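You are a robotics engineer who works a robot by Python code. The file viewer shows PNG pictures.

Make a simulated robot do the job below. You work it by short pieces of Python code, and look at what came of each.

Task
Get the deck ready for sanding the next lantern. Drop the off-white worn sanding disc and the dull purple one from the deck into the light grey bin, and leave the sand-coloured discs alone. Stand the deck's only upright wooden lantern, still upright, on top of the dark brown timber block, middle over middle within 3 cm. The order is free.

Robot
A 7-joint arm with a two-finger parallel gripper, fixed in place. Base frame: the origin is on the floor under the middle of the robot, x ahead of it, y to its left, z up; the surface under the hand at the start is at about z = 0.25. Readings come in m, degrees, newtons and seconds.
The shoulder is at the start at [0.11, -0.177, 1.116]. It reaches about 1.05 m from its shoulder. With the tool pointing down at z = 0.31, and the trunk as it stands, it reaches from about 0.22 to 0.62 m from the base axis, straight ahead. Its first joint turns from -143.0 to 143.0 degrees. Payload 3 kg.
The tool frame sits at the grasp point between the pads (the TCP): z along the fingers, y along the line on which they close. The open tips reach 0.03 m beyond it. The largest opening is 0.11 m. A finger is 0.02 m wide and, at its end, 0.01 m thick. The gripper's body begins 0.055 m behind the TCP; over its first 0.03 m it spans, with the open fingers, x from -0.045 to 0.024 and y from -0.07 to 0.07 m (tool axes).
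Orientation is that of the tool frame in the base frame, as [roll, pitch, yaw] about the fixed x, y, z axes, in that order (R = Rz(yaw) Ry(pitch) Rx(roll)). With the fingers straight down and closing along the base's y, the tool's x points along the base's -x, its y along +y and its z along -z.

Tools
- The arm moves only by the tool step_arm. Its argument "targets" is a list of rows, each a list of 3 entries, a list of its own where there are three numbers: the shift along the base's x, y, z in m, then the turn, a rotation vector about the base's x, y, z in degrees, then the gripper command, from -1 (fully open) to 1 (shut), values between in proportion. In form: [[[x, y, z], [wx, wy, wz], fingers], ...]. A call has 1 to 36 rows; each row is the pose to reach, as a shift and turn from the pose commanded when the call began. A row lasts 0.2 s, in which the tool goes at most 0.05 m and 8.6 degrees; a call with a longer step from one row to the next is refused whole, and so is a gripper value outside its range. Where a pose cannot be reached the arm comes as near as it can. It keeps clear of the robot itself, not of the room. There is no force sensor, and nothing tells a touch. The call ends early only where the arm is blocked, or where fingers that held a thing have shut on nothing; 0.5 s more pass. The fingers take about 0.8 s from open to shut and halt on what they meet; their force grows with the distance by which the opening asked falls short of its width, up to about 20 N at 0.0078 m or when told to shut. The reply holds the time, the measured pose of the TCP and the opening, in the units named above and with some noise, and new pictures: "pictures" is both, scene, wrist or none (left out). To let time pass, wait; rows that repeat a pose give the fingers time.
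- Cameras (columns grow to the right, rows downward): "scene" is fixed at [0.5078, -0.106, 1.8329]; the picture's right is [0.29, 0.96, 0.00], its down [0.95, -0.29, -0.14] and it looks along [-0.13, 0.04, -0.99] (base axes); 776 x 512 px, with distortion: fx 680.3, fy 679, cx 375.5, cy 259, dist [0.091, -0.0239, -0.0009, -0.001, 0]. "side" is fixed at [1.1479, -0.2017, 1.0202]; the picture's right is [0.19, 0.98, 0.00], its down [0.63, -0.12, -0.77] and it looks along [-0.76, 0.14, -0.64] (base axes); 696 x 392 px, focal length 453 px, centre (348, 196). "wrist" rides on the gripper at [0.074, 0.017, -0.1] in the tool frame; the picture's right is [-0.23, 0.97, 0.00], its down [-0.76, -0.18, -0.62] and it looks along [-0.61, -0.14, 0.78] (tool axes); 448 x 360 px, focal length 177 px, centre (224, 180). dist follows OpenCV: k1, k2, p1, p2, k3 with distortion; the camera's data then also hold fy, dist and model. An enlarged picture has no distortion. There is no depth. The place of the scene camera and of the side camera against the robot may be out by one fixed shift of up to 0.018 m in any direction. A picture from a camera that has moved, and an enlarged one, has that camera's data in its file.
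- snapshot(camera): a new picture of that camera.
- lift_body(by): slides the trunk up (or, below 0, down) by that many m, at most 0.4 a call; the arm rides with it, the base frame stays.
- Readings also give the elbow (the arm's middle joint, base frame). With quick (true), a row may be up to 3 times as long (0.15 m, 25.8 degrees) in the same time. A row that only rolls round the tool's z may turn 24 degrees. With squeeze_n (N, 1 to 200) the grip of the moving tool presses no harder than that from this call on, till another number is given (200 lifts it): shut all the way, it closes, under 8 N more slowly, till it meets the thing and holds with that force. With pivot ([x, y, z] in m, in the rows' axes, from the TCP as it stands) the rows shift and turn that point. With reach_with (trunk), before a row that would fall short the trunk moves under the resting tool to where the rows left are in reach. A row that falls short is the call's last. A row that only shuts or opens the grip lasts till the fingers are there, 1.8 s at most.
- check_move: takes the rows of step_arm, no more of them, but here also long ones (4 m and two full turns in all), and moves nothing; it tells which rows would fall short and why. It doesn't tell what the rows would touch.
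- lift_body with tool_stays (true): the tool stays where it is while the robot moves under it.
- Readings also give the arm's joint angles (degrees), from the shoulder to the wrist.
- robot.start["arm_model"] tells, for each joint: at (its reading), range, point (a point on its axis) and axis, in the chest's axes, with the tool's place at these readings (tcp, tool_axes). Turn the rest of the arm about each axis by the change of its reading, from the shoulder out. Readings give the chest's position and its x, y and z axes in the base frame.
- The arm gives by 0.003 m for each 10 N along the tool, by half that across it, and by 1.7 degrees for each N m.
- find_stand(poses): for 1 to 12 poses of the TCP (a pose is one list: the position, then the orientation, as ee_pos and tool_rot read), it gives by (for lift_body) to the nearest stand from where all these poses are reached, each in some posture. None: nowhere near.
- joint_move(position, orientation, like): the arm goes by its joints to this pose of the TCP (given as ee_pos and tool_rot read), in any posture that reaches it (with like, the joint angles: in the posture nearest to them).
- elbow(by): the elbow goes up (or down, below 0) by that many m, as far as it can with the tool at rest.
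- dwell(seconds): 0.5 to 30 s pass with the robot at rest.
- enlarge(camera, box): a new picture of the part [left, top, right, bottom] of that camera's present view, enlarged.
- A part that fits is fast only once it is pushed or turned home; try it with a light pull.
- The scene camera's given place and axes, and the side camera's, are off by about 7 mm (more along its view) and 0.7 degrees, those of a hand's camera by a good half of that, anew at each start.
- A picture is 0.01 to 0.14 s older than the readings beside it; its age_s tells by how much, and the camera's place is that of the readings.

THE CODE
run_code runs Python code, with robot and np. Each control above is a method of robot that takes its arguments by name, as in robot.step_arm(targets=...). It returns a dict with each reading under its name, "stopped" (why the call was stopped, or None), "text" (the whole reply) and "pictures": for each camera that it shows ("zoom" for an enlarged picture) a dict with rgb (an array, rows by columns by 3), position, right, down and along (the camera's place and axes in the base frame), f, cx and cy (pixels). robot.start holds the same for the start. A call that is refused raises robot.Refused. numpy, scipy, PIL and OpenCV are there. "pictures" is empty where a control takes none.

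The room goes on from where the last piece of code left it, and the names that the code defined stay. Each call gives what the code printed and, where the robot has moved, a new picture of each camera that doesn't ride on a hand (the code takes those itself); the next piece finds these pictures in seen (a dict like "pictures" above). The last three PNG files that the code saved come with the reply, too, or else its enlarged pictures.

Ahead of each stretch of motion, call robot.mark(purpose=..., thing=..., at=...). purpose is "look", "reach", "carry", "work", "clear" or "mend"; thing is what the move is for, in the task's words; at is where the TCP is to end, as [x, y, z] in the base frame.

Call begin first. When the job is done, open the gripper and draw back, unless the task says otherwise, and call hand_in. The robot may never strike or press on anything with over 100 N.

Request:
begin()

```text
The code runs in /workdir/runs/start0.
t: 0.0
ee_pos: [0.4389, -0.1664, 0.5795]
tool_rot: [179.8, -0.2, -179.9]
width: 0.1102
joint angles: [-10.0, 4.8, -32.9, 36.6, -89.2, -39.3, -49.3]
elbow: [0.2968, -0.0026, 0.7838]
trunk travel left (down, up): [-0.423, 0.467]
chest position: [0.0011, -0.0005, 1.0301]
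chest axes: [[1.0, 0.0, -0.001], [0.0, 1.0, 0.001], [0.001, -0.001, 1.0]]
at 0 s; pictures: scene, side
```

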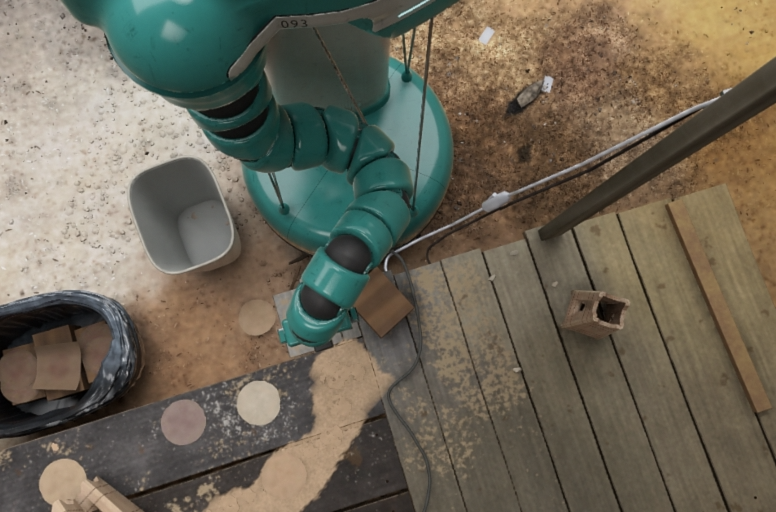

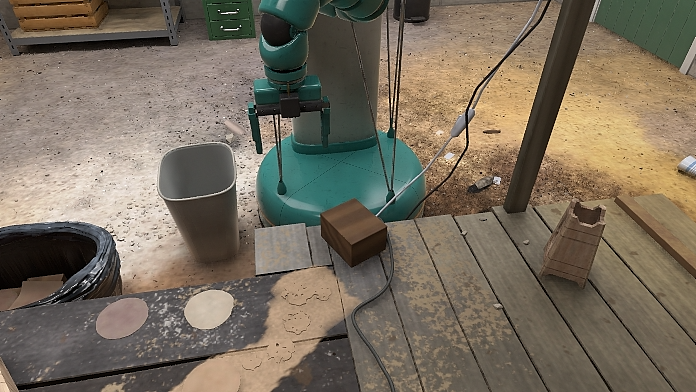

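```python
print({k:v for k,v in robot.start.items() if k not in('pictures','text')})
for k,v in robot.start['pictures'].items():
    print(k,{a:b for a,b in v.items() if a!='rgb'})
from PIL import Image
import cv2
def save(p,n): Image.fromarray(p['rgb']).save(n)
Z={}
def zoom(cam,box,n):
    r=robot.enlarge(camera=cam,box=box); p=r['pictures']['zoom']; Z[n]=p; save(p,n+'.png'); print(n,p['rgb'].shape,{a:b for a,b in p.items() if a!='rgb'}); return p
zoom('scene',[130,330,330,480],'sc_d')
zoom('side',[70,240,290,370],'si_d')
r=robot.snapshot(camera='wrist'); w0=r['pictures']['wrist']; save(w0,'w0.png');print({a:b for a,b in w0.items() if a!='rgb'})
```

```text
{'stopped': None, 't': 0.0, 'ee_pos': [0.4389, -0.1664, 0.5795], 'tool_rot': [179.8, -0.2, -179.9], 'width': 0.1102, 'joint angles': [-10.0, 4.8, -32.9, 36.6, -89.2, -39.3, -49.3], 'elbow': [0.2968, -0.0026, 0.7838], 'trunk travel left (down, up)': [-0.423, 0.467], 'chest position': [0.0011, -0.0005, 1.0301], 'chest axes': [[1.0, 0.0, -0.001], [0.0, 1.0, 0.001], [0.001, -0.001, 1.0]], 'arm_model': {'at': [-9.98, 4.81, -32.87, 36.6, -89.2, -39.34, -49.3], 'range': [[-141.0, 141.0], [-24.0, 37.0], [-36.0, 36.0], [-17.0, 37.0], [-164.0, 164.0], [-39.0, 39.0], [-172.0, 172.0]], 'point': [[0.1089, -0.1761, 0.0854], [0.1252, -0.1735, -0.1288], [0.1486, -0.1336, -0.2449], [0.2971, -0.0018, -0.2498], [0.3346, -0.0454, -0.2191], [0.4371, -0.1648, -0.2544], [0.4371, -0.1648, -0.3144]], 'axis': [[0.001, -0.001, -1.0], [0.5197, -2.9546, 0.0033], [-1.9071, -0.336, -0.5003], [1.1837, -1.4644, -3.529], [0.5748, -0.6694, 0.4706], [-2.276, -1.9544, 0.0], [0.0005, -0.0006, -1.0]], 'slides': [False, False, False, False, False, False, False], 'tcp': [0.4372, -0.1649, -0.4494], 'tool_axes': [[-1.0, 0.0009, -0.0005], [0.0009, 1.0, -0.0006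], [0.0005, -0.0006, -1.0]]}}
scene {'position': array([ 0.5078, -0.106 ,  1.8329]), 'right': array([0.2917, 0.9565, 0.    ]), 'down': array([ 0.9471, -0.2888, -0.1401]), 'along': array([-0.134 ,  0.0409, -0.9901]), 'f': 680.3, 'cx': 375.5, 'cy': 259.0, 'fy': 679.0, 'dist': array([ 0.091 , -0.0239, -0.0009, -0.001 ,  0.    ]), 'model': 'radial', 'age_s': 0.065}
wrist {'position': array([ 0.3667, -0.1477,  0.6808]), 'right': array([2.278e-01, 9.737e-01, 1.000e-04]), 'down': array([ 0.7632, -0.1787,  0.6211]), 'along': array([ 0.6047, -0.1413, -0.7837]), 'f': 176.9, 'cx': 224.0, 'cy': 180.0, 'age_s': 0.075}
side {'position': array([ 1.1479, -0.2017,  1.0202]), 'right': array([0.1854, 0.9827, 0.    ]), 'down': array([ 0.6251, -0.118 , -0.7715]), 'along': array([-0.7582,  0.1431, -0.6362]), 'f': 453.4, 'cx': 348.0, 'cy': 196.0, 'age_s': 0.083}
sc_d (513, 776, 3) {'position': array([ 0.5078, -0.106 ,  1.8329]), 'right': array([0.2917, 0.9565, 0.    ]), 'down': array([ 0.9471, -0.2888, -0.1401]), 'along': array([-0.134 ,  0.0409, -0.9901]), 'f': 2339.3, 'cx': 882.0, 'cy': -241.9, 'age_s': 0.065}
si_d (392, 696, 3) {'position': array([ 1.1479, -0.2017,  1.0202]), 'right': array([0.1854, 0.9827, 0.    ]), 'down': array([ 0.6251, -0.118 , -0.7715]), 'along': array([-0.7582,  0.1431, -0.6362]), 'f': 1367.2, 'cx': 854.6, 'cy': -132.7, 'age_s': 0.083}
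{'position': array([ 0.3667, -0.1477,  0.6808]), 'right': array([2.278e-01, 9.737e-01, 1.000e-04]), 'down': array([ 0.7632, -0.1787,  0.6211]), 'along': array([ 0.6047, -0.1413, -0.7837]), 'f': 176.9, 'cx': 224.0, 'cy': 180.0, 'age_s': 0.075}
at 0 s; pictures: sc_d.png, si_d.png, w0.png
```

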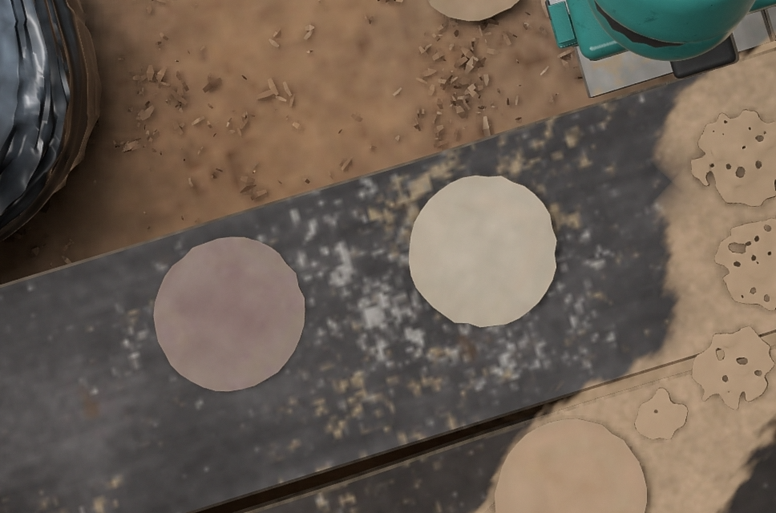

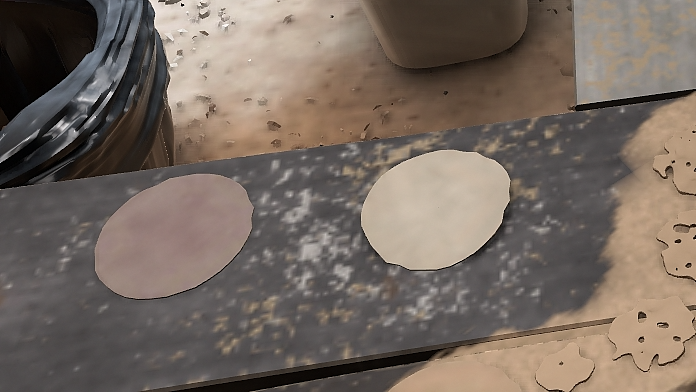

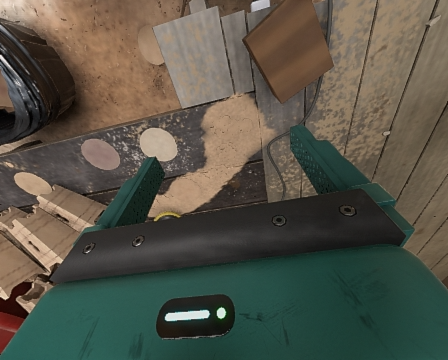

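```python
zoom('side',[170,280,250,340],'si_w')
zoom('side',[85,288,165,348],'si_p')
zoom('wrist',[70,110,190,190],'w_d')
```

```text
si_w (392, 696, 3) {'position': array([ 1.1479, -0.2017,  1.0202]), 'right': array([0.1854, 0.9827, 0.    ]), 'down': array([ 0.6251, -0.118 , -0.7715]), 'along': array([-0.7582,  0.1431, -0.6362]), 'f': 2962.2, 'cx': 1249.6, 'cy': -548.8, 'age_s': 0.083}
si_p (392, 696, 3) {'position': array([ 1.1479, -0.2017,  1.0202]), 'right': array([0.1854, 0.9827, 0.    ]), 'down': array([ 0.6251, -0.118 , -0.7715]), 'along': array([-0.7582,  0.1431, -0.6362]), 'f': 2962.2, 'cx': 1804.9, 'cy': -601.1, 'age_s': 0.083}
w_d (360, 448, 3) {'position': array([ 0.3667, -0.1477,  0.6808]), 'right': array([2.278e-01, 9.737e-01, 1.000e-04]), 'down': array([ 0.7632, -0.1787,  0.6211]), 'along': array([ 0.6047, -0.1413, -0.7837]), 'f': 660.3, 'cx': 574.9, 'cy': 292.0, 'age_s': 0.075}
at 0 s; pictures: si_w.png, si_p.png, w_d.png
```

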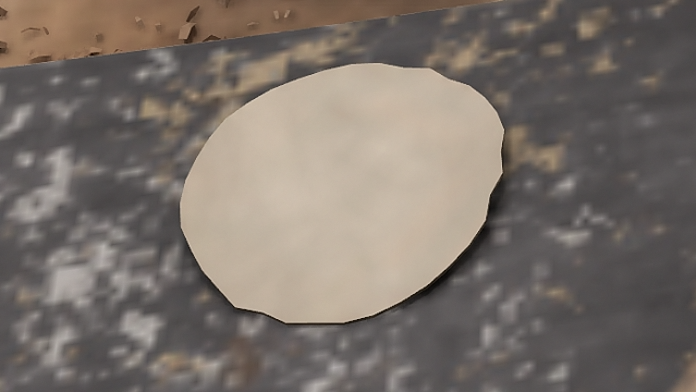

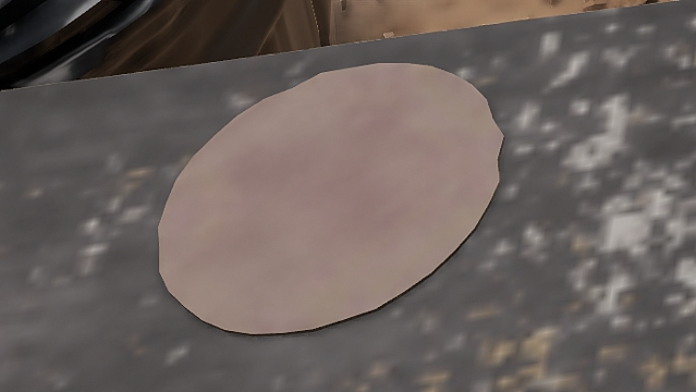

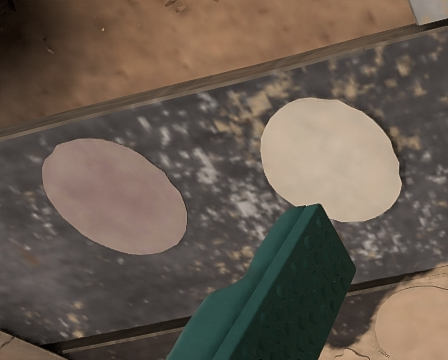

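```python
zoom('side',[510,190,640,300],'si_l')
zoom('scene',[540,270,660,360],'sc_l')
zoom('side',[290,185,420,280],'si_b')
```

```text
si_l (392, 696, 3) {'position': array([ 1.1479, -0.2017,  1.0202]), 'right': array([0.1854, 0.9827, 0.    ]), 'down': array([ 0.6251, -0.118 , -0.7715]), 'along': array([-0.7582,  0.1431, -0.6362]), 'f': 1615.7, 'cx': -460.9, 'cy': 21.4, 'age_s': 0.083}
sc_l (513, 776, 3) {'position': array([ 0.5078, -0.106 ,  1.8329]), 'right': array([0.2917, 0.9565, 0.    ]), 'down': array([ 0.9471, -0.2888, -0.1401]), 'along': array([-0.134 ,  0.0409, -0.9901]), 'f': 3891.7, 'cx': -882.5, 'cy': -62.7, 'age_s': 0.065}
si_b (392, 696, 3) {'position': array([ 1.1479, -0.2017,  1.0202]), 'right': array([0.1854, 0.9827, 0.    ]), 'down': array([ 0.6251, -0.118 , -0.7715]), 'along': array([-0.7582,  0.1431, -0.6362]), 'f': 1870.9, 'cx': 319.1, 'cy': 45.4, 'age_s': 0.083}
at 0 s; pictures: si_l.png, sc_l.png, si_b.png
```

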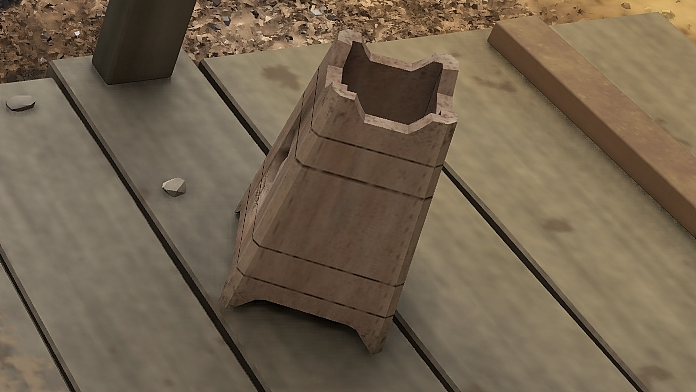

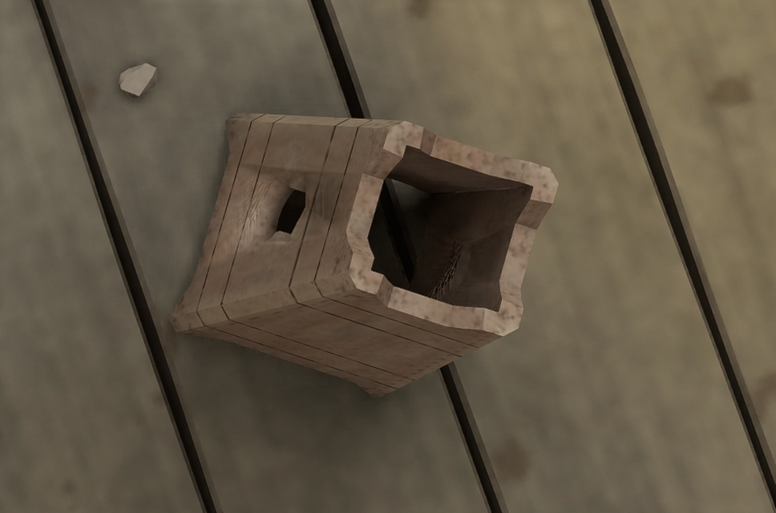

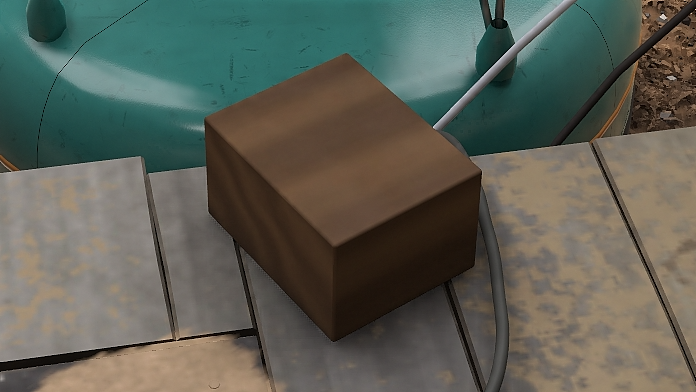

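```python
zoom('scene',[320,255,440,345],'sc_b')
zoom('wrist',[220,0,350,110],'w_b')
zoom('side',[225,65,355,165],'si_g')
def ray(p,u,v):
    if 'dist' in p:
        K=np.array([[p['f'],0,p['cx']],[0,p['fy'],p['cy']],[0,0,1]])
        x,y=cv2.undistortPoints(np.array([[[u,v]]],float),K,np.array(p['dist']))[0,0]
    else: x,y=(u-p['cx'])/p['f'],(v-p['cy'])/p['f']
    d=x*np.array(p['right'])+y*np.array(p['down'])+np.array(p['along'])
    return np.array(p['position']),d/np.linalg.norm(d)
def onz(p,u,v,z):
    o,d=ray(p,u,v); return o+d*(z-o[2])/d[2]
def tri(*obs):
    A=np.zeros((3,3));b=np.zeros(3);R=[ray(*o) for o in obs]
    for o,d in R:
        M=np.eye(3)-np.outer(d,d);A+=M;b+=M@o
    x=np.linalg.solve(A,b)
    return x,[round(float(np.linalg.norm(np.cross(x-o,d))),4) for o,d in R]
def proj(p,X):
    d=np.array(X)-p['position'];z=d@p['along']
    return np.stack([p['cx']+p['f']*(d@p['right'])/z,p['cy']+p.get('fy',p['f'])*(d@p['down'])/z],-1)
np.set_printoptions(precision=4,suppress=True)
```

```text
sc_b (513, 776, 3) {'position': array([ 0.5078, -0.106 ,  1.8329]), 'right': array([0.2917, 0.9565, 0.    ]), 'down': array([ 0.9471, -0.2888, -0.1401]), 'along': array([-0.134 ,  0.0409, -0.9901]), 'f': 3877.7, 'cx': 362.2, 'cy': 22.6, 'age_s': 0.065}
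w_b (360, 448, 3) {'position': array([ 0.3667, -0.1477,  0.6808]), 'right': array([2.278e-01, 9.737e-01, 1.000e-04]), 'down': array([ 0.7632, -0.1787,  0.6211]), 'along': array([ 0.6047, -0.1413, -0.7837]), 'f': 578.8, 'cx': 24.4, 'cy': 589.1, 'age_s': 0.075}
si_g (392, 696, 3) {'position': array([ 1.1479, -0.2017,  1.0202]), 'right': array([0.1854, 0.9827, 0.    ]), 'down': array([ 0.6251, -0.118 , -0.7715]), 'along': array([-0.7582,  0.1431, -0.6362]), 'f': 1777.3, 'cx': 575.4, 'cy': 513.5, 'age_s': 0.083}
at 0 s; pictures: sc_b.png, w_b.png, si_g.png
```

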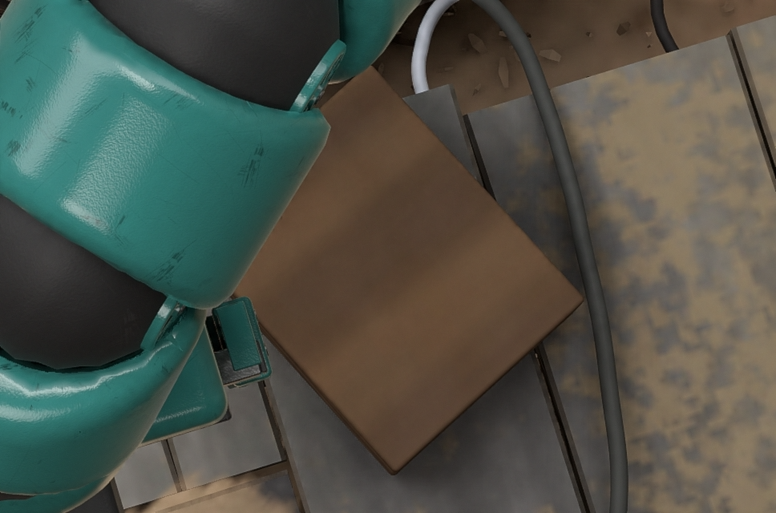

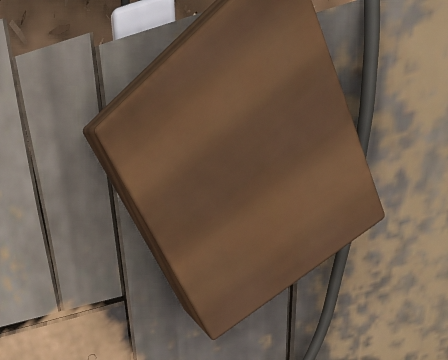

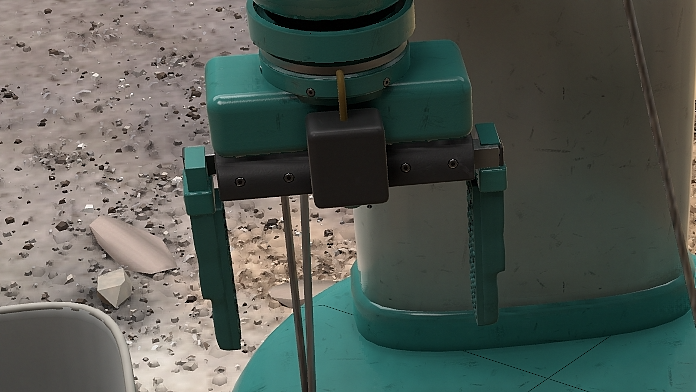

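```python
zoom('scene',[100,145,280,285],'sc_bin')
zoom('side',[130,130,270,270],'si_bin')
zoom('scene',[0,380,200,512],'sc_left')
```

```text
sc_bin (513, 776, 3) {'position': array([ 0.5078, -0.106 ,  1.8329]), 'right': array([0.2917, 0.9565, 0.    ]), 'down': array([ 0.9471, -0.2888, -0.1401]), 'along': array([-0.134 ,  0.0409, -0.9901]), 'f': 2499.6, 'cx': 1061.1, 'cy': 417.3, 'age_s': 0.065}
si_bin (392, 696, 3) {'position': array([ 1.1479, -0.2017,  1.0202]), 'right': array([0.1854, 0.9827, 0.    ]), 'down': array([ 0.6251, -0.118 , -0.7715]), 'along': array([-0.7582,  0.1431, -0.6362]), 'f': 1269.5, 'cx': 762.4, 'cy': 184.8, 'age_s': 0.083}
sc_left (513, 776, 3) {'position': array([ 0.5078, -0.106 ,  1.8329]), 'right': array([0.2917, 0.9565, 0.    ]), 'down': array([ 0.9471, -0.2888, -0.1401]), 'along': array([-0.134 ,  0.0409, -0.9901]), 'f': 2661.9, 'cx': 1439.9, 'cy': -462.7, 'age_s': 0.065}
at 0 s; pictures: sc_bin.png, si_bin.png, sc_left.png
```

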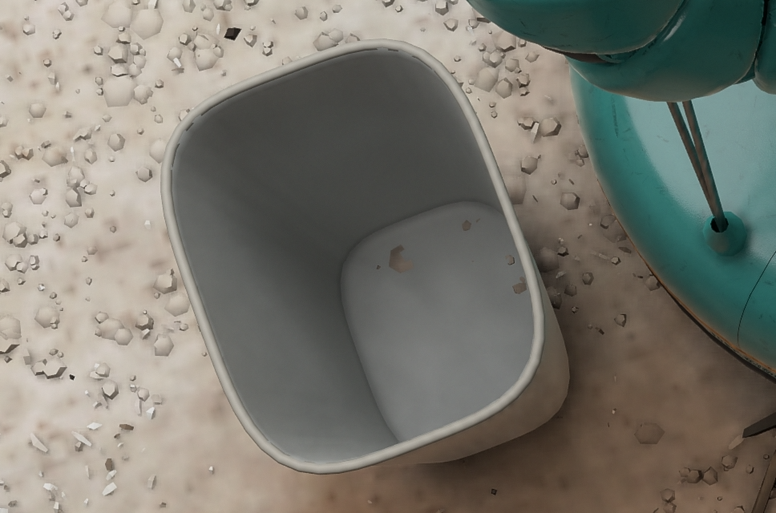

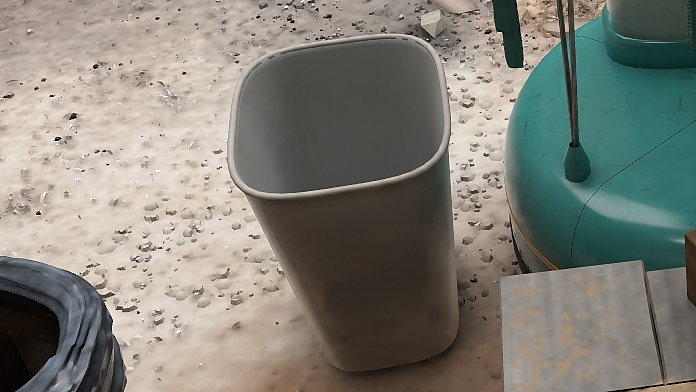

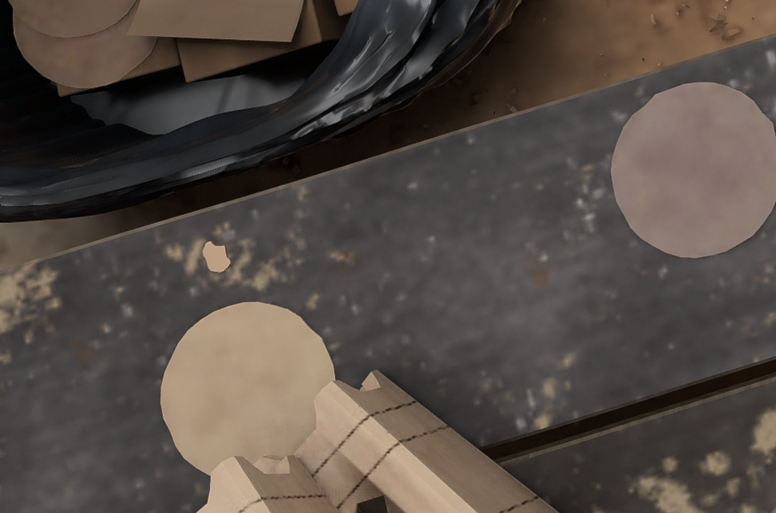

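```python
zoom('scene',[215,365,305,440],'sc_w')
zoom('scene',[140,385,230,460],'sc_p')
zoom('wrist',[0,140,200,320],'w_left')
```

```text
sc_w (513, 776, 3) {'position': array([ 0.5078, -0.106 ,  1.8329]), 'right': array([0.2917, 0.9565, 0.    ]), 'down': array([ 0.9471, -0.2888, -0.1401]), 'along': array([-0.134 ,  0.0409, -0.9901]), 'f': 4678.5, 'cx': 1176.2, 'cy': -725.6, 'age_s': 0.065}
sc_p (513, 776, 3) {'position': array([ 0.5078, -0.106 ,  1.8329]), 'right': array([0.2917, 0.9565, 0.    ]), 'down': array([ 0.9471, -0.2888, -0.1401]), 'along': array([-0.134 ,  0.0409, -0.9901]), 'f': 4683.7, 'cx': 1682.2, 'cy': -858.2, 'age_s': 0.065}
w_left (360, 448, 3) {'position': array([ 0.3667, -0.1477,  0.6808]), 'right': array([0.2278, 0.9737, 0.0001]), 'down': array([ 0.7632, -0.1787,  0.6211]), 'along': array([ 0.6047, -0.1413, -0.7837]), 'f': 353.7, 'cx': 448.0, 'cy': 80.0, 'age_s': 0.075}
at 0 s; pictures: sc_w.png, sc_p.png, w_left.png
```

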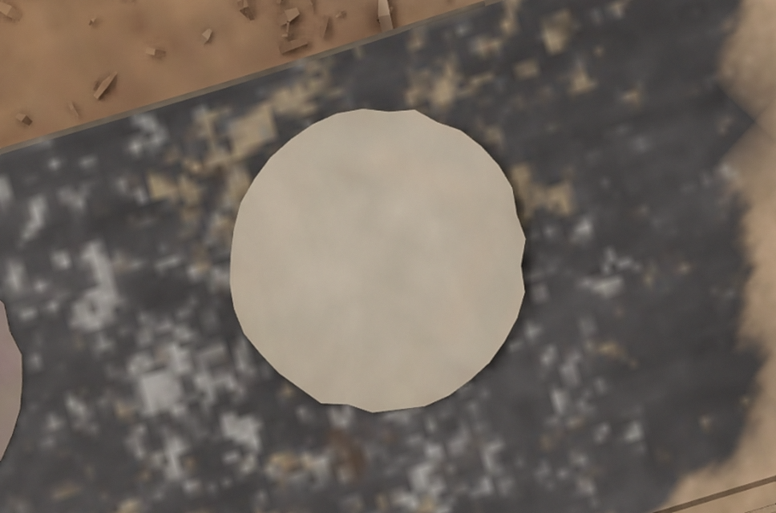

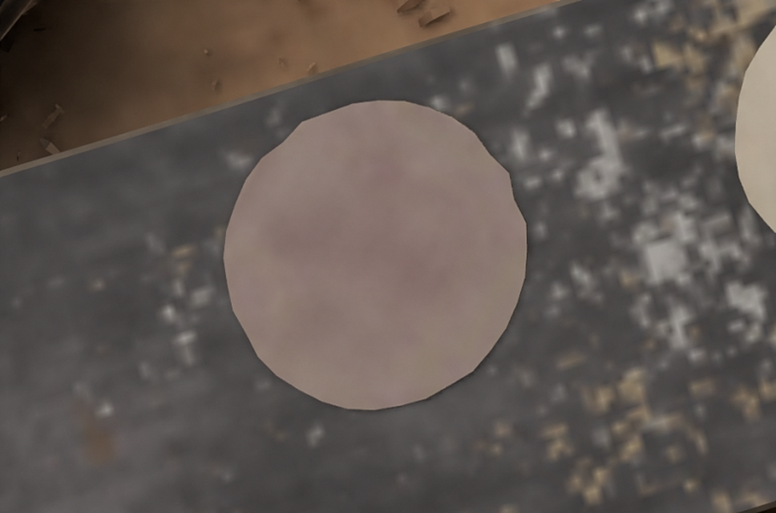

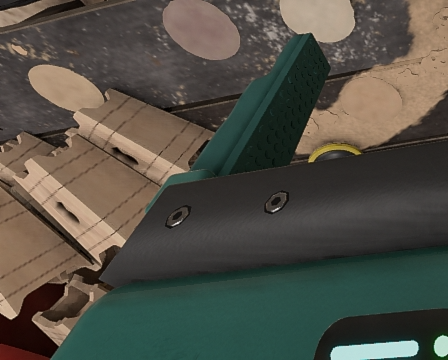

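```python
S=robot.start['pictures']
pts={
'blk_near':[('sc_b',394,471),('si_b',334,246),('w_b',213,338)],
'blk_right':[('sc_b',583,298),('si_b',480,171),('w_b',384,215)],
'blk_far':[('sc_b',372,66),('si_b',346,53)],
'blk_left':[('si_b',205,119),('w_b',91,130)],
'plank_corner':[('sc_d',589,97),('si_d',577,106),('w_d',417,24)],
'w_notch':[('sc_w',321,402),('si_w',235,307)],
'w_notch2':[('sc_w',415,110),('si_w',431,68),('w_d',336,99)],
'w_notch3':[('sc_w',525,239),('si_w',503,172)],
'p_notch':[('sc_p',302,122),('si_p',321,73),('w_d',55,145)],
'p_notch2':[('sc_p',510,173),('si_p',504,136)],
'w_c':[('sc_w',377,260),('si_w',342,194),('w_d',331,160)],
'p_c':[('sc_p',375,255),('si_p',331,198),('w_d',115,196)],
'stone':[('sc_l',138,79),('si_l',174,186)],
'l_foot1':[('sc_l',172,326),('si_l',224,309)],
'l_foot2':[('sc_l',378,396),('si_l',376,354)],
'l_top_a':[('sc_l',402,128),('si_l',346,33)],
'l_top_b':[('sc_l',550,174),('si_l',453,59)],
'l_top_c':[('sc_l',512,328),('si_l',452,119)],
'l_top_d':[('sc_l',360,282),('si_l',333,86)],
}
for k,v in pts.items():
    obs=[(Z[n],a,b) for n,a,b in v]
    print(k,*tri(*obs))
    if len(obs)==3: print('     sc-si',*tri(obs[0],obs[1]),'sc-w',*tri(obs[0],obs[2]),'si-w',*tri(obs[1],obs[2]))
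for s in(-1,1):
    print(proj(Z['si_g'],[0.4389+0.01,-0.1664+s*0.055,0.5495]),proj(Z['si_g'],[0.4389+0.01,-0.1664+s*0.065,0.5495]))
    print(proj(w0,[0.4389-0.01,-0.1664+s*0.055,0.5495]),proj(w0,[0.4389+0.01,-0.1664+s*0.055,0.5495]))
    print(proj(Z['w_d'],[0.4389-0.01,-0.1664+s*0.055,0.5495]),proj(Z['w_d'],[0.4389+0.01,-0.1664+s*0.055,0.5495]))
```

```text
blk_near [ 0.4799 -0.0718  0.3298] [0.0124, 0.0053, 0.0086]
     sc-si [ 0.4761 -0.0751  0.3214] [0.008, 0.008] sc-w [ 0.4723 -0.0784  0.371 ] [0.0063, 0.0063] si-w [ 0.4831 -0.0657  0.328 ] [0.0028, 0.0028]
blk_right [0.4386 0.016  0.3303] [0.0113, 0.0061, 0.0072]
     sc-si [0.4338 0.0145 0.32  ] [0.0075, 0.0075] sc-w [0.4338 0.004  0.3695] [0.0008, 0.0008] si-w [0.4421 0.0219 0.3281] [0.0025, 0.0025]
blk_far [ 0.3221 -0.0375  0.3201] [0.0075, 0.0075]
blk_left [ 0.3737 -0.1183  0.3276] [0.0018, 0.0018]
plank_corner [ 0.4614 -0.2824  0.25  ] [0.0139, 0.0037, 0.0106]
     sc-si [ 0.4556 -0.2875  0.2442] [0.0083, 0.0083] sc-w [ 0.462  -0.2856  0.2434] [0.0122, 0.0122] si-w [ 0.4657 -0.2754  0.253 ] [0.003, 0.003]
w_notch [ 0.5706 -0.4139  0.2472] [0.0072, 0.0072]
w_notch2 [ 0.494  -0.3527  0.2524] [0.0132, 0.0036, 0.0104]
     sc-si [ 0.4883 -0.3579  0.2474] [0.0077, 0.0077] sc-w [ 0.4962 -0.3583  0.24  ] [0.0114, 0.0114] si-w [ 0.4981 -0.3454  0.256 ] [0.0032, 0.0032]
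w_notch3 [ 0.5397 -0.3335  0.2536] [0.0077, 0.0077]
p_notch [ 0.4791 -0.5623  0.2506] [0.0121, 0.0052, 0.0106]
     sc-si [ 0.4727 -0.5674  0.2474] [0.0072, 0.0072] sc-w [ 0.4824 -0.5746  0.2331] [0.0097, 0.0097] si-w [ 0.4838 -0.552   0.2563] [0.0035, 0.0035]
p_notch2 [ 0.5091 -0.5058  0.2473] [0.0071, 0.0071]
w_c [ 0.5369 -0.3789  0.2488] [0.0127, 0.003, 0.0107]
     sc-si [ 0.5318 -0.3844  0.2445] [0.0071, 0.0071] sc-w [ 0.5396 -0.384   0.2377] [0.0113, 0.0113] si-w [ 0.5403 -0.3716  0.2519] [0.0038, 0.0038]
p_c [ 0.5271 -0.551   0.2476] [0.0119, 0.0047, 0.0104]
     sc-si [ 0.5215 -0.5561  0.2448] [0.0071, 0.0071] sc-w [ 0.5312 -0.5618  0.2315] [0.0097, 0.0097] si-w [ 0.5307 -0.5414  0.2524] [0.0037, 0.0037]
stone [0.4746 0.349  0.2482] [0.0077, 0.0077]
l_foot1 [0.5745 0.3311 0.243 ] [0.0083, 0.0083]
l_foot2 [0.626  0.4006 0.2464] [0.0084, 0.0084]
l_top_a [0.5236 0.3871 0.4157] [0.0069, 0.0069]
l_top_b [0.5558 0.4335 0.4156] [0.0074, 0.0074]
l_top_c [0.604  0.3995 0.4189] [0.0068, 0.0068]
l_top_d [0.5709 0.3499 0.422 ] [0.0051, 0.0051]
[255.1381 359.8228] [233.4173 362.0978]
[156.4805 155.4924] [166.4335 173.8741]
[322.8756 200.5224] [360.0264 269.1345]
[489.1963 335.3081] [510.0413 333.1248]
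[288.6816 126.9936] [288.8423 149.6498]
[816.3317  94.1475] [816.9314 178.7142]
at 0 s; pictures: none, as the robot has not moved
```

```python
zoom('wrist',[125,140,195,196],'w_fl')
zoom('wrist',[265,110,335,166],'w_fr')
zoom('side',[240,100,340,160],'si_f')
for name,P in [('white',[0.54,-0.375,0.28]),('purple',[0.53,-0.545,0.28]),('bin',[0.17,-0.45,0.5]),('lant',[0.57,0.40,0.39]),('blk',[0.405,-0.05,0.48])]:
    for yaw in (180,135,-135,90,-90):
        r=robot.find_stand(poses=[P+[180,0,yaw]])
        print(name,yaw,r['text'].replace('\n',' | ')[:200])
```

```text
w_fl (360, 448, 3) {'position': array([ 0.3667, -0.1477,  0.6808]), 'right': array([0.2278, 0.9737, 0.0001]), 'down': array([ 0.7632, -0.1787,  0.6211]), 'along': array([ 0.6047, -0.1413, -0.7837]), 'f': 1131.9, 'cx': 633.6, 'cy': 256.8, 'age_s': 0.075}
w_fr (360, 448, 3) {'position': array([ 0.3667, -0.1477,  0.6808]), 'right': array([0.2278, 0.9737, 0.0001]), 'down': array([ 0.7632, -0.1787,  0.6211]), 'along': array([ 0.6047, -0.1413, -0.7837]), 'f': 1131.9, 'cx': -262.4, 'cy': 448.8, 'age_s': 0.075}
si_f (392, 696, 3) {'position': array([ 1.1479, -0.2017,  1.0202]), 'right': array([0.1854, 0.9827, 0.    ]), 'down': array([ 0.6251, -0.118 , -0.7715]), 'along': array([-0.7582,  0.1431, -0.6362]), 'f': 2962.2, 'cx': 726.9, 'cy': 627.2, 'age_s': 0.083}
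white 180 by: -0.2
white 135 by: -0.2
white -135 by: -0.2
white 90 by: -0.2
white -90 by: -0.2
purple 180 by: -0.3
purple 135 by: -0.3
purple -135 by: -0.3
purple 90 by: -0.3
purple -90 by: -0.3
bin 180 by: 0.1
bin 135 by: 0.1
bin -135 by: 0.1
bin 90 by: 0.1
bin -90 by: 0.1
lant 180 by: None
lant 135 by: None
lant -135 by: None
lant 90 by: None
lant -90 by: None
blk 180 by: 0.0
blk 135 by: 0.0
blk -135 by: 0.0
blk 90 by: 0.0
blk -90 by: 0.0
at 0 s; pictures: scene, side, w_fl.png, w_fr.png, si_f.png
```

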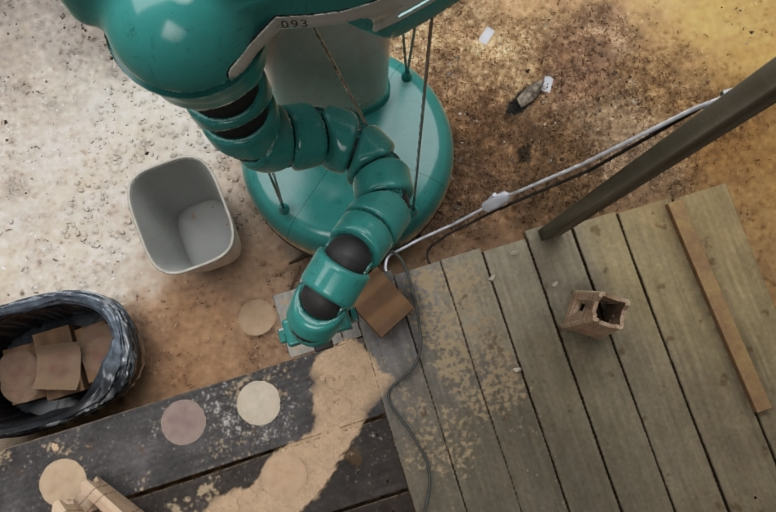

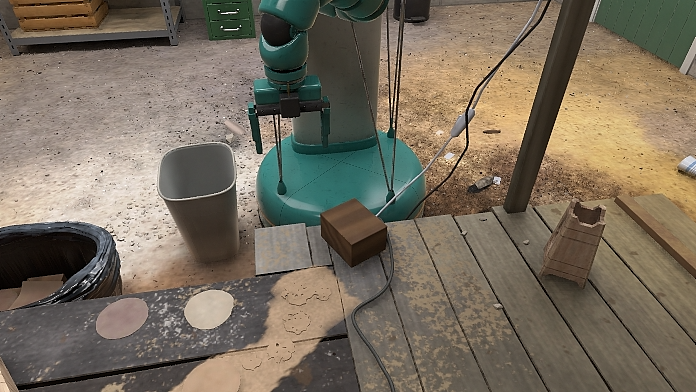

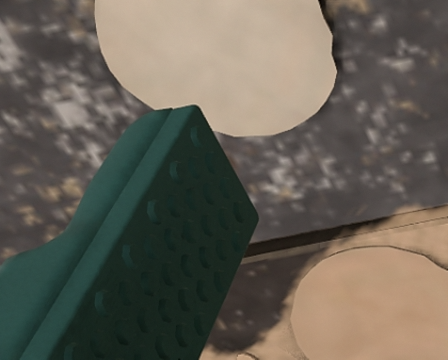

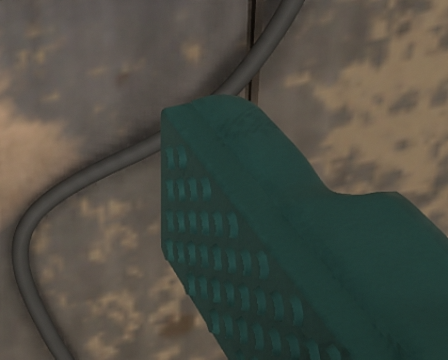

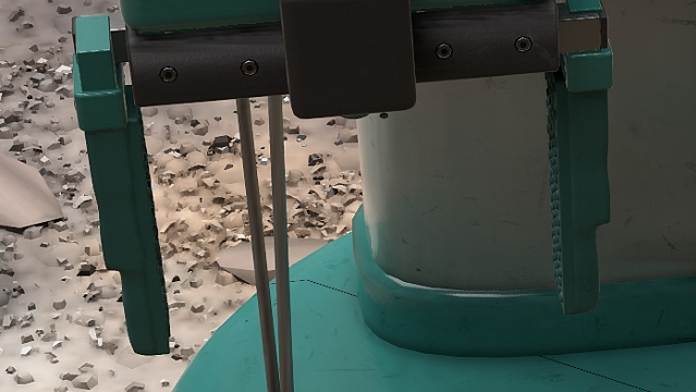

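```python
from scipy.spatial.transform import Rotation as Rot, Slerp
from scipy.optimize import least_squares
Z['w0']=w0; Z['sc0']=S['scene']; Z['si0']=S['side']
def camkind(n): return 'sc' if n.startswith('sc') else 'si' if n.startswith('si') else 'w'
def corr(p,e):
    A=np.array([p['right'],p['down'],p['along']]).T
    q=dict(p); q['position']=np.array(p['position'])+A@e[:3]
    B=A@Rot.from_rotvec(e[3:]).as_matrix(); q['right'],q['down'],q['along']=B.T; return q
R0=Rot.from_euler('xyz',robot.start['tool_rot'],degrees=True).as_matrix(); P0=np.array(robot.start['ee_pos'])
T=lambda v:P0+R0@np.array(v)
known=[('w_fl',195,104,T([0.01,-0.055,0.03])),('w_fl',260,218,T([-0.01,-0.055,0.03])),('w_fr',161,108,T([0.01,0.055,0.03])),('w_fr',162,253,T([-0.01,0.055,0.03])),
('si_f',169,355,T([-0.01,-0.055,0.03])),('si_f',563,315,T([-0.01,0.055,0.03]))]
for n,u,v,X in known: print(n,u,v,proj(Z[n],X))
def ba(pts,known,deck=(),verbose=True):
    names=list(pts); X0=np.array([tri(*[(Z[n],a,b) for n,a,b in pts[k]])[0] for k in names])
    idx={'sc':0,'si':6,'w':12}
    sig=np.array([.011,.011,.015,.009,.009,.009]*2+[.003,.003,.004,.005,.005,.005])
    def f(x):
        r=[x[:18]/sig]; zd=x[18]; X=x[19:].reshape(-1,3); r.append([(zd-0.25)/0.004])
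        C={}
        def res(n,u,v,P):
            if n not in C: i=idx[camkind(n)]; C[n]=corr(Z[n],x[i:i+6])
            s=1.5 if camkind(n)!='w' else np.hypot(1.2,Z[n]['f']*0.0015)
            return (proj(C[n],P)-[u,v])/s
        for k,P in zip(names,X):
            for n,u,v in pts[k]: r.append(res(n,u,v,P))
            if k in deck: r.append([(P[2]-zd-deck[k])/0.0015])
        for n,u,v,P in known: r.append(res(n,u,v,P)*(0.5 if camkind(n)=='w' else 0.7))
        return np.concatenate(r)
    s=least_squares(f,np.r_[np.zeros(18),0.25,X0.ravel()],loss='soft_l1',x_scale=0.01)
    E={k:s.x[i:i+6] for k,i in idx.items()}; X=dict(zip(names,s.x[19:].reshape(-1,3)))
    cov=np.linalg.inv(s.jac.T@s.jac); sd=np.sqrt(np.diag(cov))
    if verbose:
        print('cost',s.cost,len(s.fun),'deck',s.x[18],sd[18]); print(E)
        for i,k in enumerate(names): print(k,X[k],sd[19+3*i:22+3*i])
    return E,X
p2={k:v for k,v in pts.items() if k not in('w_c','p_c','l_top_d')}
E,X=ba(p2,known,deck={'plank_corner':0,'p_notch':0.003,'l_foot1':0,'l_foot2':0})
C=lambda n:corr(Z[n],E[camkind(n)])
for k in ('w_c','p_c','l_top_d'): print(k,*tri(*[(C(n),a,b) for n,a,b in pts[k]]))
```

```text
w_fl 195 104 [202.4963  99.1949]
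w_fl 260 218 [266.419  216.4618]
w_fr 161 108 [152.7466 108.6282]
w_fr 162 253 [153.7923 253.6674]
si_f 169 355 [193.6578 371.6736]
si_f 563 315 [583.5269 329.3166]
cost 7.957337954469588 109 deck 0.24974320440264122 0.002316783538113759
{'sc': array([ 0.0048, -0.0019,  0.0152, -0.0053,  0.0119, -0.0011]), 'si': array([ 0.0051,  0.0064,  0.0044,  0.0036,  0.0012, -0.0045]), 'w': array([-0.0004, -0.0005,  0.0025,  0.0005,  0.0026,  0.0026])}
blk_near [ 0.4852 -0.0624  0.3246] [0.0013 0.001  0.0021]
blk_right [0.4435 0.0262 0.3241] [0.0013 0.0014 0.0022]
blk_far [ 0.3335 -0.0253  0.3244] [0.0016 0.0013 0.0029]
blk_left [ 0.3752 -0.1151  0.3239] [0.0013 0.0013 0.0025]
plank_corner [ 0.4671 -0.2715  0.25  ] [0.0015 0.0014 0.0025]
w_notch [ 0.581  -0.3955  0.2534] [0.0019 0.0019 0.0023]
w_notch2 [ 0.4996 -0.3407  0.2532] [0.0016 0.0016 0.0024]
w_notch3 [ 0.5501 -0.3166  0.2593] [0.0016 0.0015 0.0023]
p_notch [ 0.4852 -0.5462  0.2531] [0.002  0.0027 0.0024]
p_notch2 [ 0.5208 -0.4857  0.2534] [0.0019 0.0024 0.0025]
stone [0.4827 0.3583 0.2536] [0.0025 0.0036 0.0033]
l_foot1 [0.5814 0.3405 0.2486] [0.0026 0.0034 0.0027]
l_foot2 [0.6319 0.4105 0.25  ] [0.0029 0.0039 0.0025]
l_top_a [0.5298 0.396  0.418 ] [0.0025 0.0034 0.0022]
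l_top_b [0.5614 0.4423 0.4178] [0.0027 0.0037 0.0022]
l_top_c [0.6092 0.4089 0.4206] [0.0026 0.0035 0.0021]
w_c [ 0.542  -0.3667  0.2492] [0.0008, 0.0005, 0.0005]
p_c [ 0.5324 -0.5354  0.2494] [0.0009, 0.0004, 0.0007]
l_top_d [0.5766 0.3592 0.4239] [0.0021, 0.0021]
at 0 s; pictures: none, as the robot has not moved
```

```python
def outline(p,seed,tol=5):
    im=cv2.GaussianBlur(p['rgb'],(3,3),0)
    lab=cv2.cvtColor(im,cv2.COLOR_RGB2LAB).astype(float)
    return lab
from scipy import ndimage as ndi
def rim(p,c,rmin,rmax,n=180):
    # dynamic programme on polar colour gradient
    im=cv2.cvtColor(p['rgb'],cv2.COLOR_RGB2LAB).astype(float)*[1,2,2]
    th=np.arange(n)*2*np.pi/n; rr=np.arange(rmin,rmax,0.25)
    U=c[0]+np.cos(th)[:,None]*rr; V=c[1]+np.sin(th)[:,None]*rr
    pol=np.stack([ndi.map_coordinates(im[...,k],[V,U],order=1,mode='nearest') for k in range(3)],-1)
    g=np.linalg.norm(ndi.gaussian_filter1d(pol,4,axis=1,order=1),axis=-1)*4
    out=[]
    for i in range(n):
        j=np.argmax(g[i]>3.5); j=j+np.argmax(g[i,j:j+14]); out.append([U[i,j],V[i,j]])
    return np.array(out)
RIM={'sc_w':rim(Z['sc_w'],(377,260),125,175),'si_w':rim(Z['si_w'],(342,194),100,200),'sc_p':rim(Z['sc_p'],(375,255),125,175),'si_p':rim(Z['si_p'],(331,198),95,205)}
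ims=[]
for n,r in RIM.items():
    im=Z[n]['rgb'].copy()
    for u,v in r: cv2.circle(im,(int(round(u)),int(round(v))),1,(255,0,0),-1)
    ims.append(cv2.resize(im,(600,360)))
Image.fromarray(np.vstack([np.hstack(ims[:2]),np.hstack(ims[2:])])).save('rims.png')
R3={}
for d in 'wp':
    cs,ci=C('sc_'+d),C('si_'+d); poly=RIM['si_'+d].astype(np.float32)
    zs=np.arange(0.24,0.27,0.0002); out=[]
    for u,v in RIM['sc_'+d]:
        P=np.array([onz(cs,u,v,z) for z in zs]); q=proj(ci,P)
        dd=np.abs([cv2.pointPolygonTest(poly,(float(a),float(b)),True) for a,b in q]); j=np.argmin(dd); out.append(P[j])
    out=np.array(out); R3[d]=out; c=out.mean(0); print(d,c)
    ang=np.degrees(np.arctan2(*(out-c)[:,[1,0]].T))
    print([(int(a),round(float(z),4)) for a,z in zip(ang[::6],out[::6,2])])
    flat=np.array([onz(cs,u,v,0.253) for u,v in RIM['sc_'+d]])
    print('flat centre',(flat.max(0)+flat.min(0))/2,[(a,round(float(np.ptp(flat[:,:2]@[np.cos(np.radians(a)),np.sin(np.radians(a))])),4)) for a in range(0,180,15)])
print('connector',tri((C('sc0'),495,202),(C('si0'),463,123)))
for z in (0.33,0.35,0.37,0.39):
    a=np.array([onz(C('sc_bin'),u,v,z) for u,v in[(165,185),(200,105),(290,65),(385,44),(450,78),(505,200),(540,335),(510,400),(420,440),(320,469),(255,435),(200,315)]])
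    b=np.array([onz(C('si_bin'),u,v,z) for u,v in[(231,160),(237,95),(260,60),(330,42),(400,36),(435,55),(446,110),(440,155),(400,178),(330,192),(270,196),(243,186)]])
    print(z,a.min(0),a.max(0),b.min(0),b.max(0))
```

```text
w [ 0.5425 -0.3652  0.2555]
[(73, 0.259), (61, 0.2586), (49, 0.257), (37, 0.2558), (25, 0.2544), (13, 0.2534), (1, 0.2532), (-10, 0.2532), (-22, 0.2532), (-34, 0.2538), (-46, 0.2546), (-58, 0.256), (-70, 0.2576), (-83, 0.265), (-95, 0.2592), (-107, 0.2592), (-118, 0.2584), (-130, 0.2572), (-141, 0.2558), (-153, 0.2544), (-164, 0.2532), (-176, 0.253), (171, 0.2528), (158, 0.253), (146, 0.2532), (133, 0.2546), (121, 0.2558), (108, 0.257), (96, 0.2592), (84, 0.257)]
flat centre [ 0.5426 -0.366   0.253 ] [(0, 0.0991), (15, 0.0987), (30, 0.0985), (45, 0.098), (60, 0.0978), (75, 0.0967), (90, 0.0974), (105, 0.0982), (120, 0.0973), (135, 0.0978), (150, 0.0982), (165, 0.0977)]
p [ 0.5331 -0.5341  0.2535]
[(72, 0.2538), (61, 0.2534), (49, 0.2534), (37, 0.2534), (26, 0.2536), (14, 0.2536), (3, 0.2536), (-8, 0.2536), (-21, 0.2534), (-33, 0.2534), (-45, 0.2534), (-58, 0.2526), (-71, 0.2474), (-82, 0.2574), (-95, 0.2546), (-106, 0.254), (-118, 0.2538), (-130, 0.2538), (-141, 0.2536), (-153, 0.2534), (-164, 0.2534), (-176, 0.2534), (171, 0.253), (159, 0.253), (146, 0.253), (134, 0.2526), (121, 0.252), (109, 0.2532), (96, 0.2542), (85, 0.2664)]
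flat centre [ 0.5331 -0.5339  0.253 ] [(0, 0.0977), (15, 0.0983), (30, 0.0983), (45, 0.0984), (60, 0.0983), (75, 0.0983), (90, 0.0981), (105, 0.0981), (120, 0.0983), (135, 0.0983), (150, 0.0987), (165, 0.0985)]
connector (array([0.2957, 0.2334, 0.4799]), [0.0019, 0.0019])
0.33 [-0.0275 -0.5021  0.33  ] [ 0.2185 -0.3078  0.33  ] [ 0.0374 -0.4957  0.33  ] [ 0.2751 -0.3054  0.33  ]
0.35 [-0.0203 -0.4967  0.35  ] [ 0.2223 -0.305   0.35  ] [ 0.07   -0.4869  0.35  ] [ 0.3007 -0.3022  0.35  ]
0.37 [-0.0131 -0.4913  0.37  ] [ 0.2262 -0.3023  0.37  ] [ 0.1026 -0.4782  0.37  ] [ 0.3263 -0.299   0.37  ]
0.39 [-0.006  -0.4859  0.39  ] [ 0.2301 -0.2995  0.39  ] [ 0.1352 -0.4694  0.39  ] [ 0.352  -0.2959  0.39  ]
at 0 s; pictures: rims.png
```

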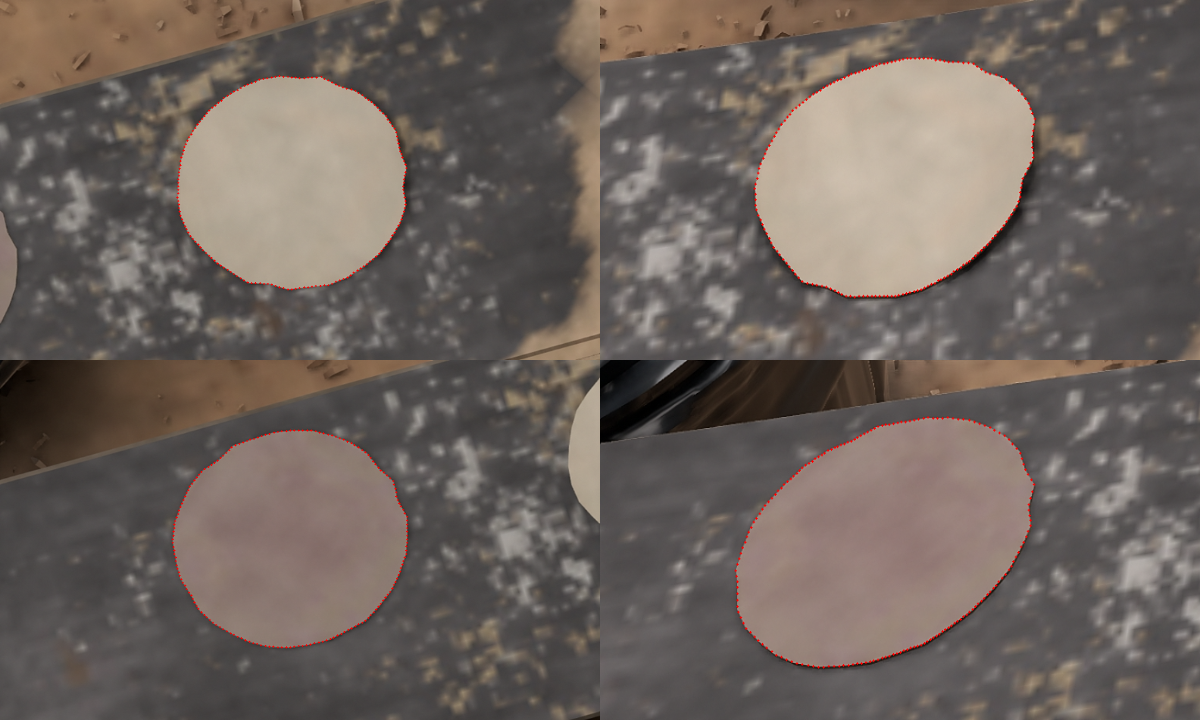

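```python
for z in (0.27,0.28,0.29):
    a=np.array([onz(C('sc_bin'),u,v,z) for u,v in[(165,185),(200,105),(290,65),(385,44),(450,78),(505,200),(540,335),(510,400),(420,440),(320,469),(255,435),(200,315)]])
    b=np.array([onz(C('si_bin'),u,v,z) for u,v in[(231,160),(237,95),(260,60),(330,42),(400,36),(435,55),(446,110),(440,155),(400,178),(330,192),(270,196),(243,186)]])
    print(z,a.min(0),a.max(0),b.min(0),b.max(0))
AM=robot.start['arm_model']; q0=np.array(AM['at']); RNG=np.array(AM['range']); PT=np.array(AM['point']); AX=np.array(AM['axis'])
def fk(q,cz):
    R=np.eye(3);t=np.zeros(3);J=[]
    for i in range(7):
        J.append(R@PT[i]+t)
        Ri=Rot.from_rotvec(AX[i]*np.radians(q[i]-q0[i])).as_matrix()
        t=t+R@(PT[i]-Ri@PT[i]);R=R@Ri
    c=np.array([0.001,-0.0005,cz])
    return R@np.array(AM['tcp'])+t+c,R@np.array(AM['tool_axes']).T,np.array(J)+c
print(np.linalg.norm(np.diff(PT,axis=0),axis=1))
def rv(Rt,Rf): return Rot.from_matrix(Rt@Rf.T).as_rotvec(degrees=True)
def Rdown(yaw): return Rot.from_euler('z',yaw,degrees=True).as_matrix()@np.diag([-1.,1,-1])
r=robot.check_move(targets=[[list(np.array([0.5426,-0.366,0.28])-P0),[0,0,-12],-1]]); print(r['text'])
r=robot.check_move(targets=[[list(np.array([0.5426,-0.366,0.55])-P0),[0,0,-12],-1]]); print(r['text']); print(r.keys())
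```

```text
0.27 [-0.0489 -0.5183  0.27  ] [ 0.2069 -0.3162  0.27  ] [-0.0604 -0.522   0.27  ] [ 0.1982 -0.315   0.27  ]
0.28 [-0.0454 -0.5156  0.28  ] [ 0.2088 -0.3148  0.28  ] [-0.0441 -0.5176  0.28  ] [ 0.211  -0.3134  0.28  ]
0.29 [-0.0418 -0.5129  0.29  ] [ 0.2108 -0.3134  0.29  ] [-0.0278 -0.5132  0.29  ] [ 0.2238 -0.3118  0.29  ]
[0.2148 0.125  0.1986 0.0652 0.1613 0.06  ]
every row is in reach
every row is in reach
dict_keys(['stopped', 'text', 'every row is in reach', 'pictures'])
at 0 s; pictures: scene, side
```

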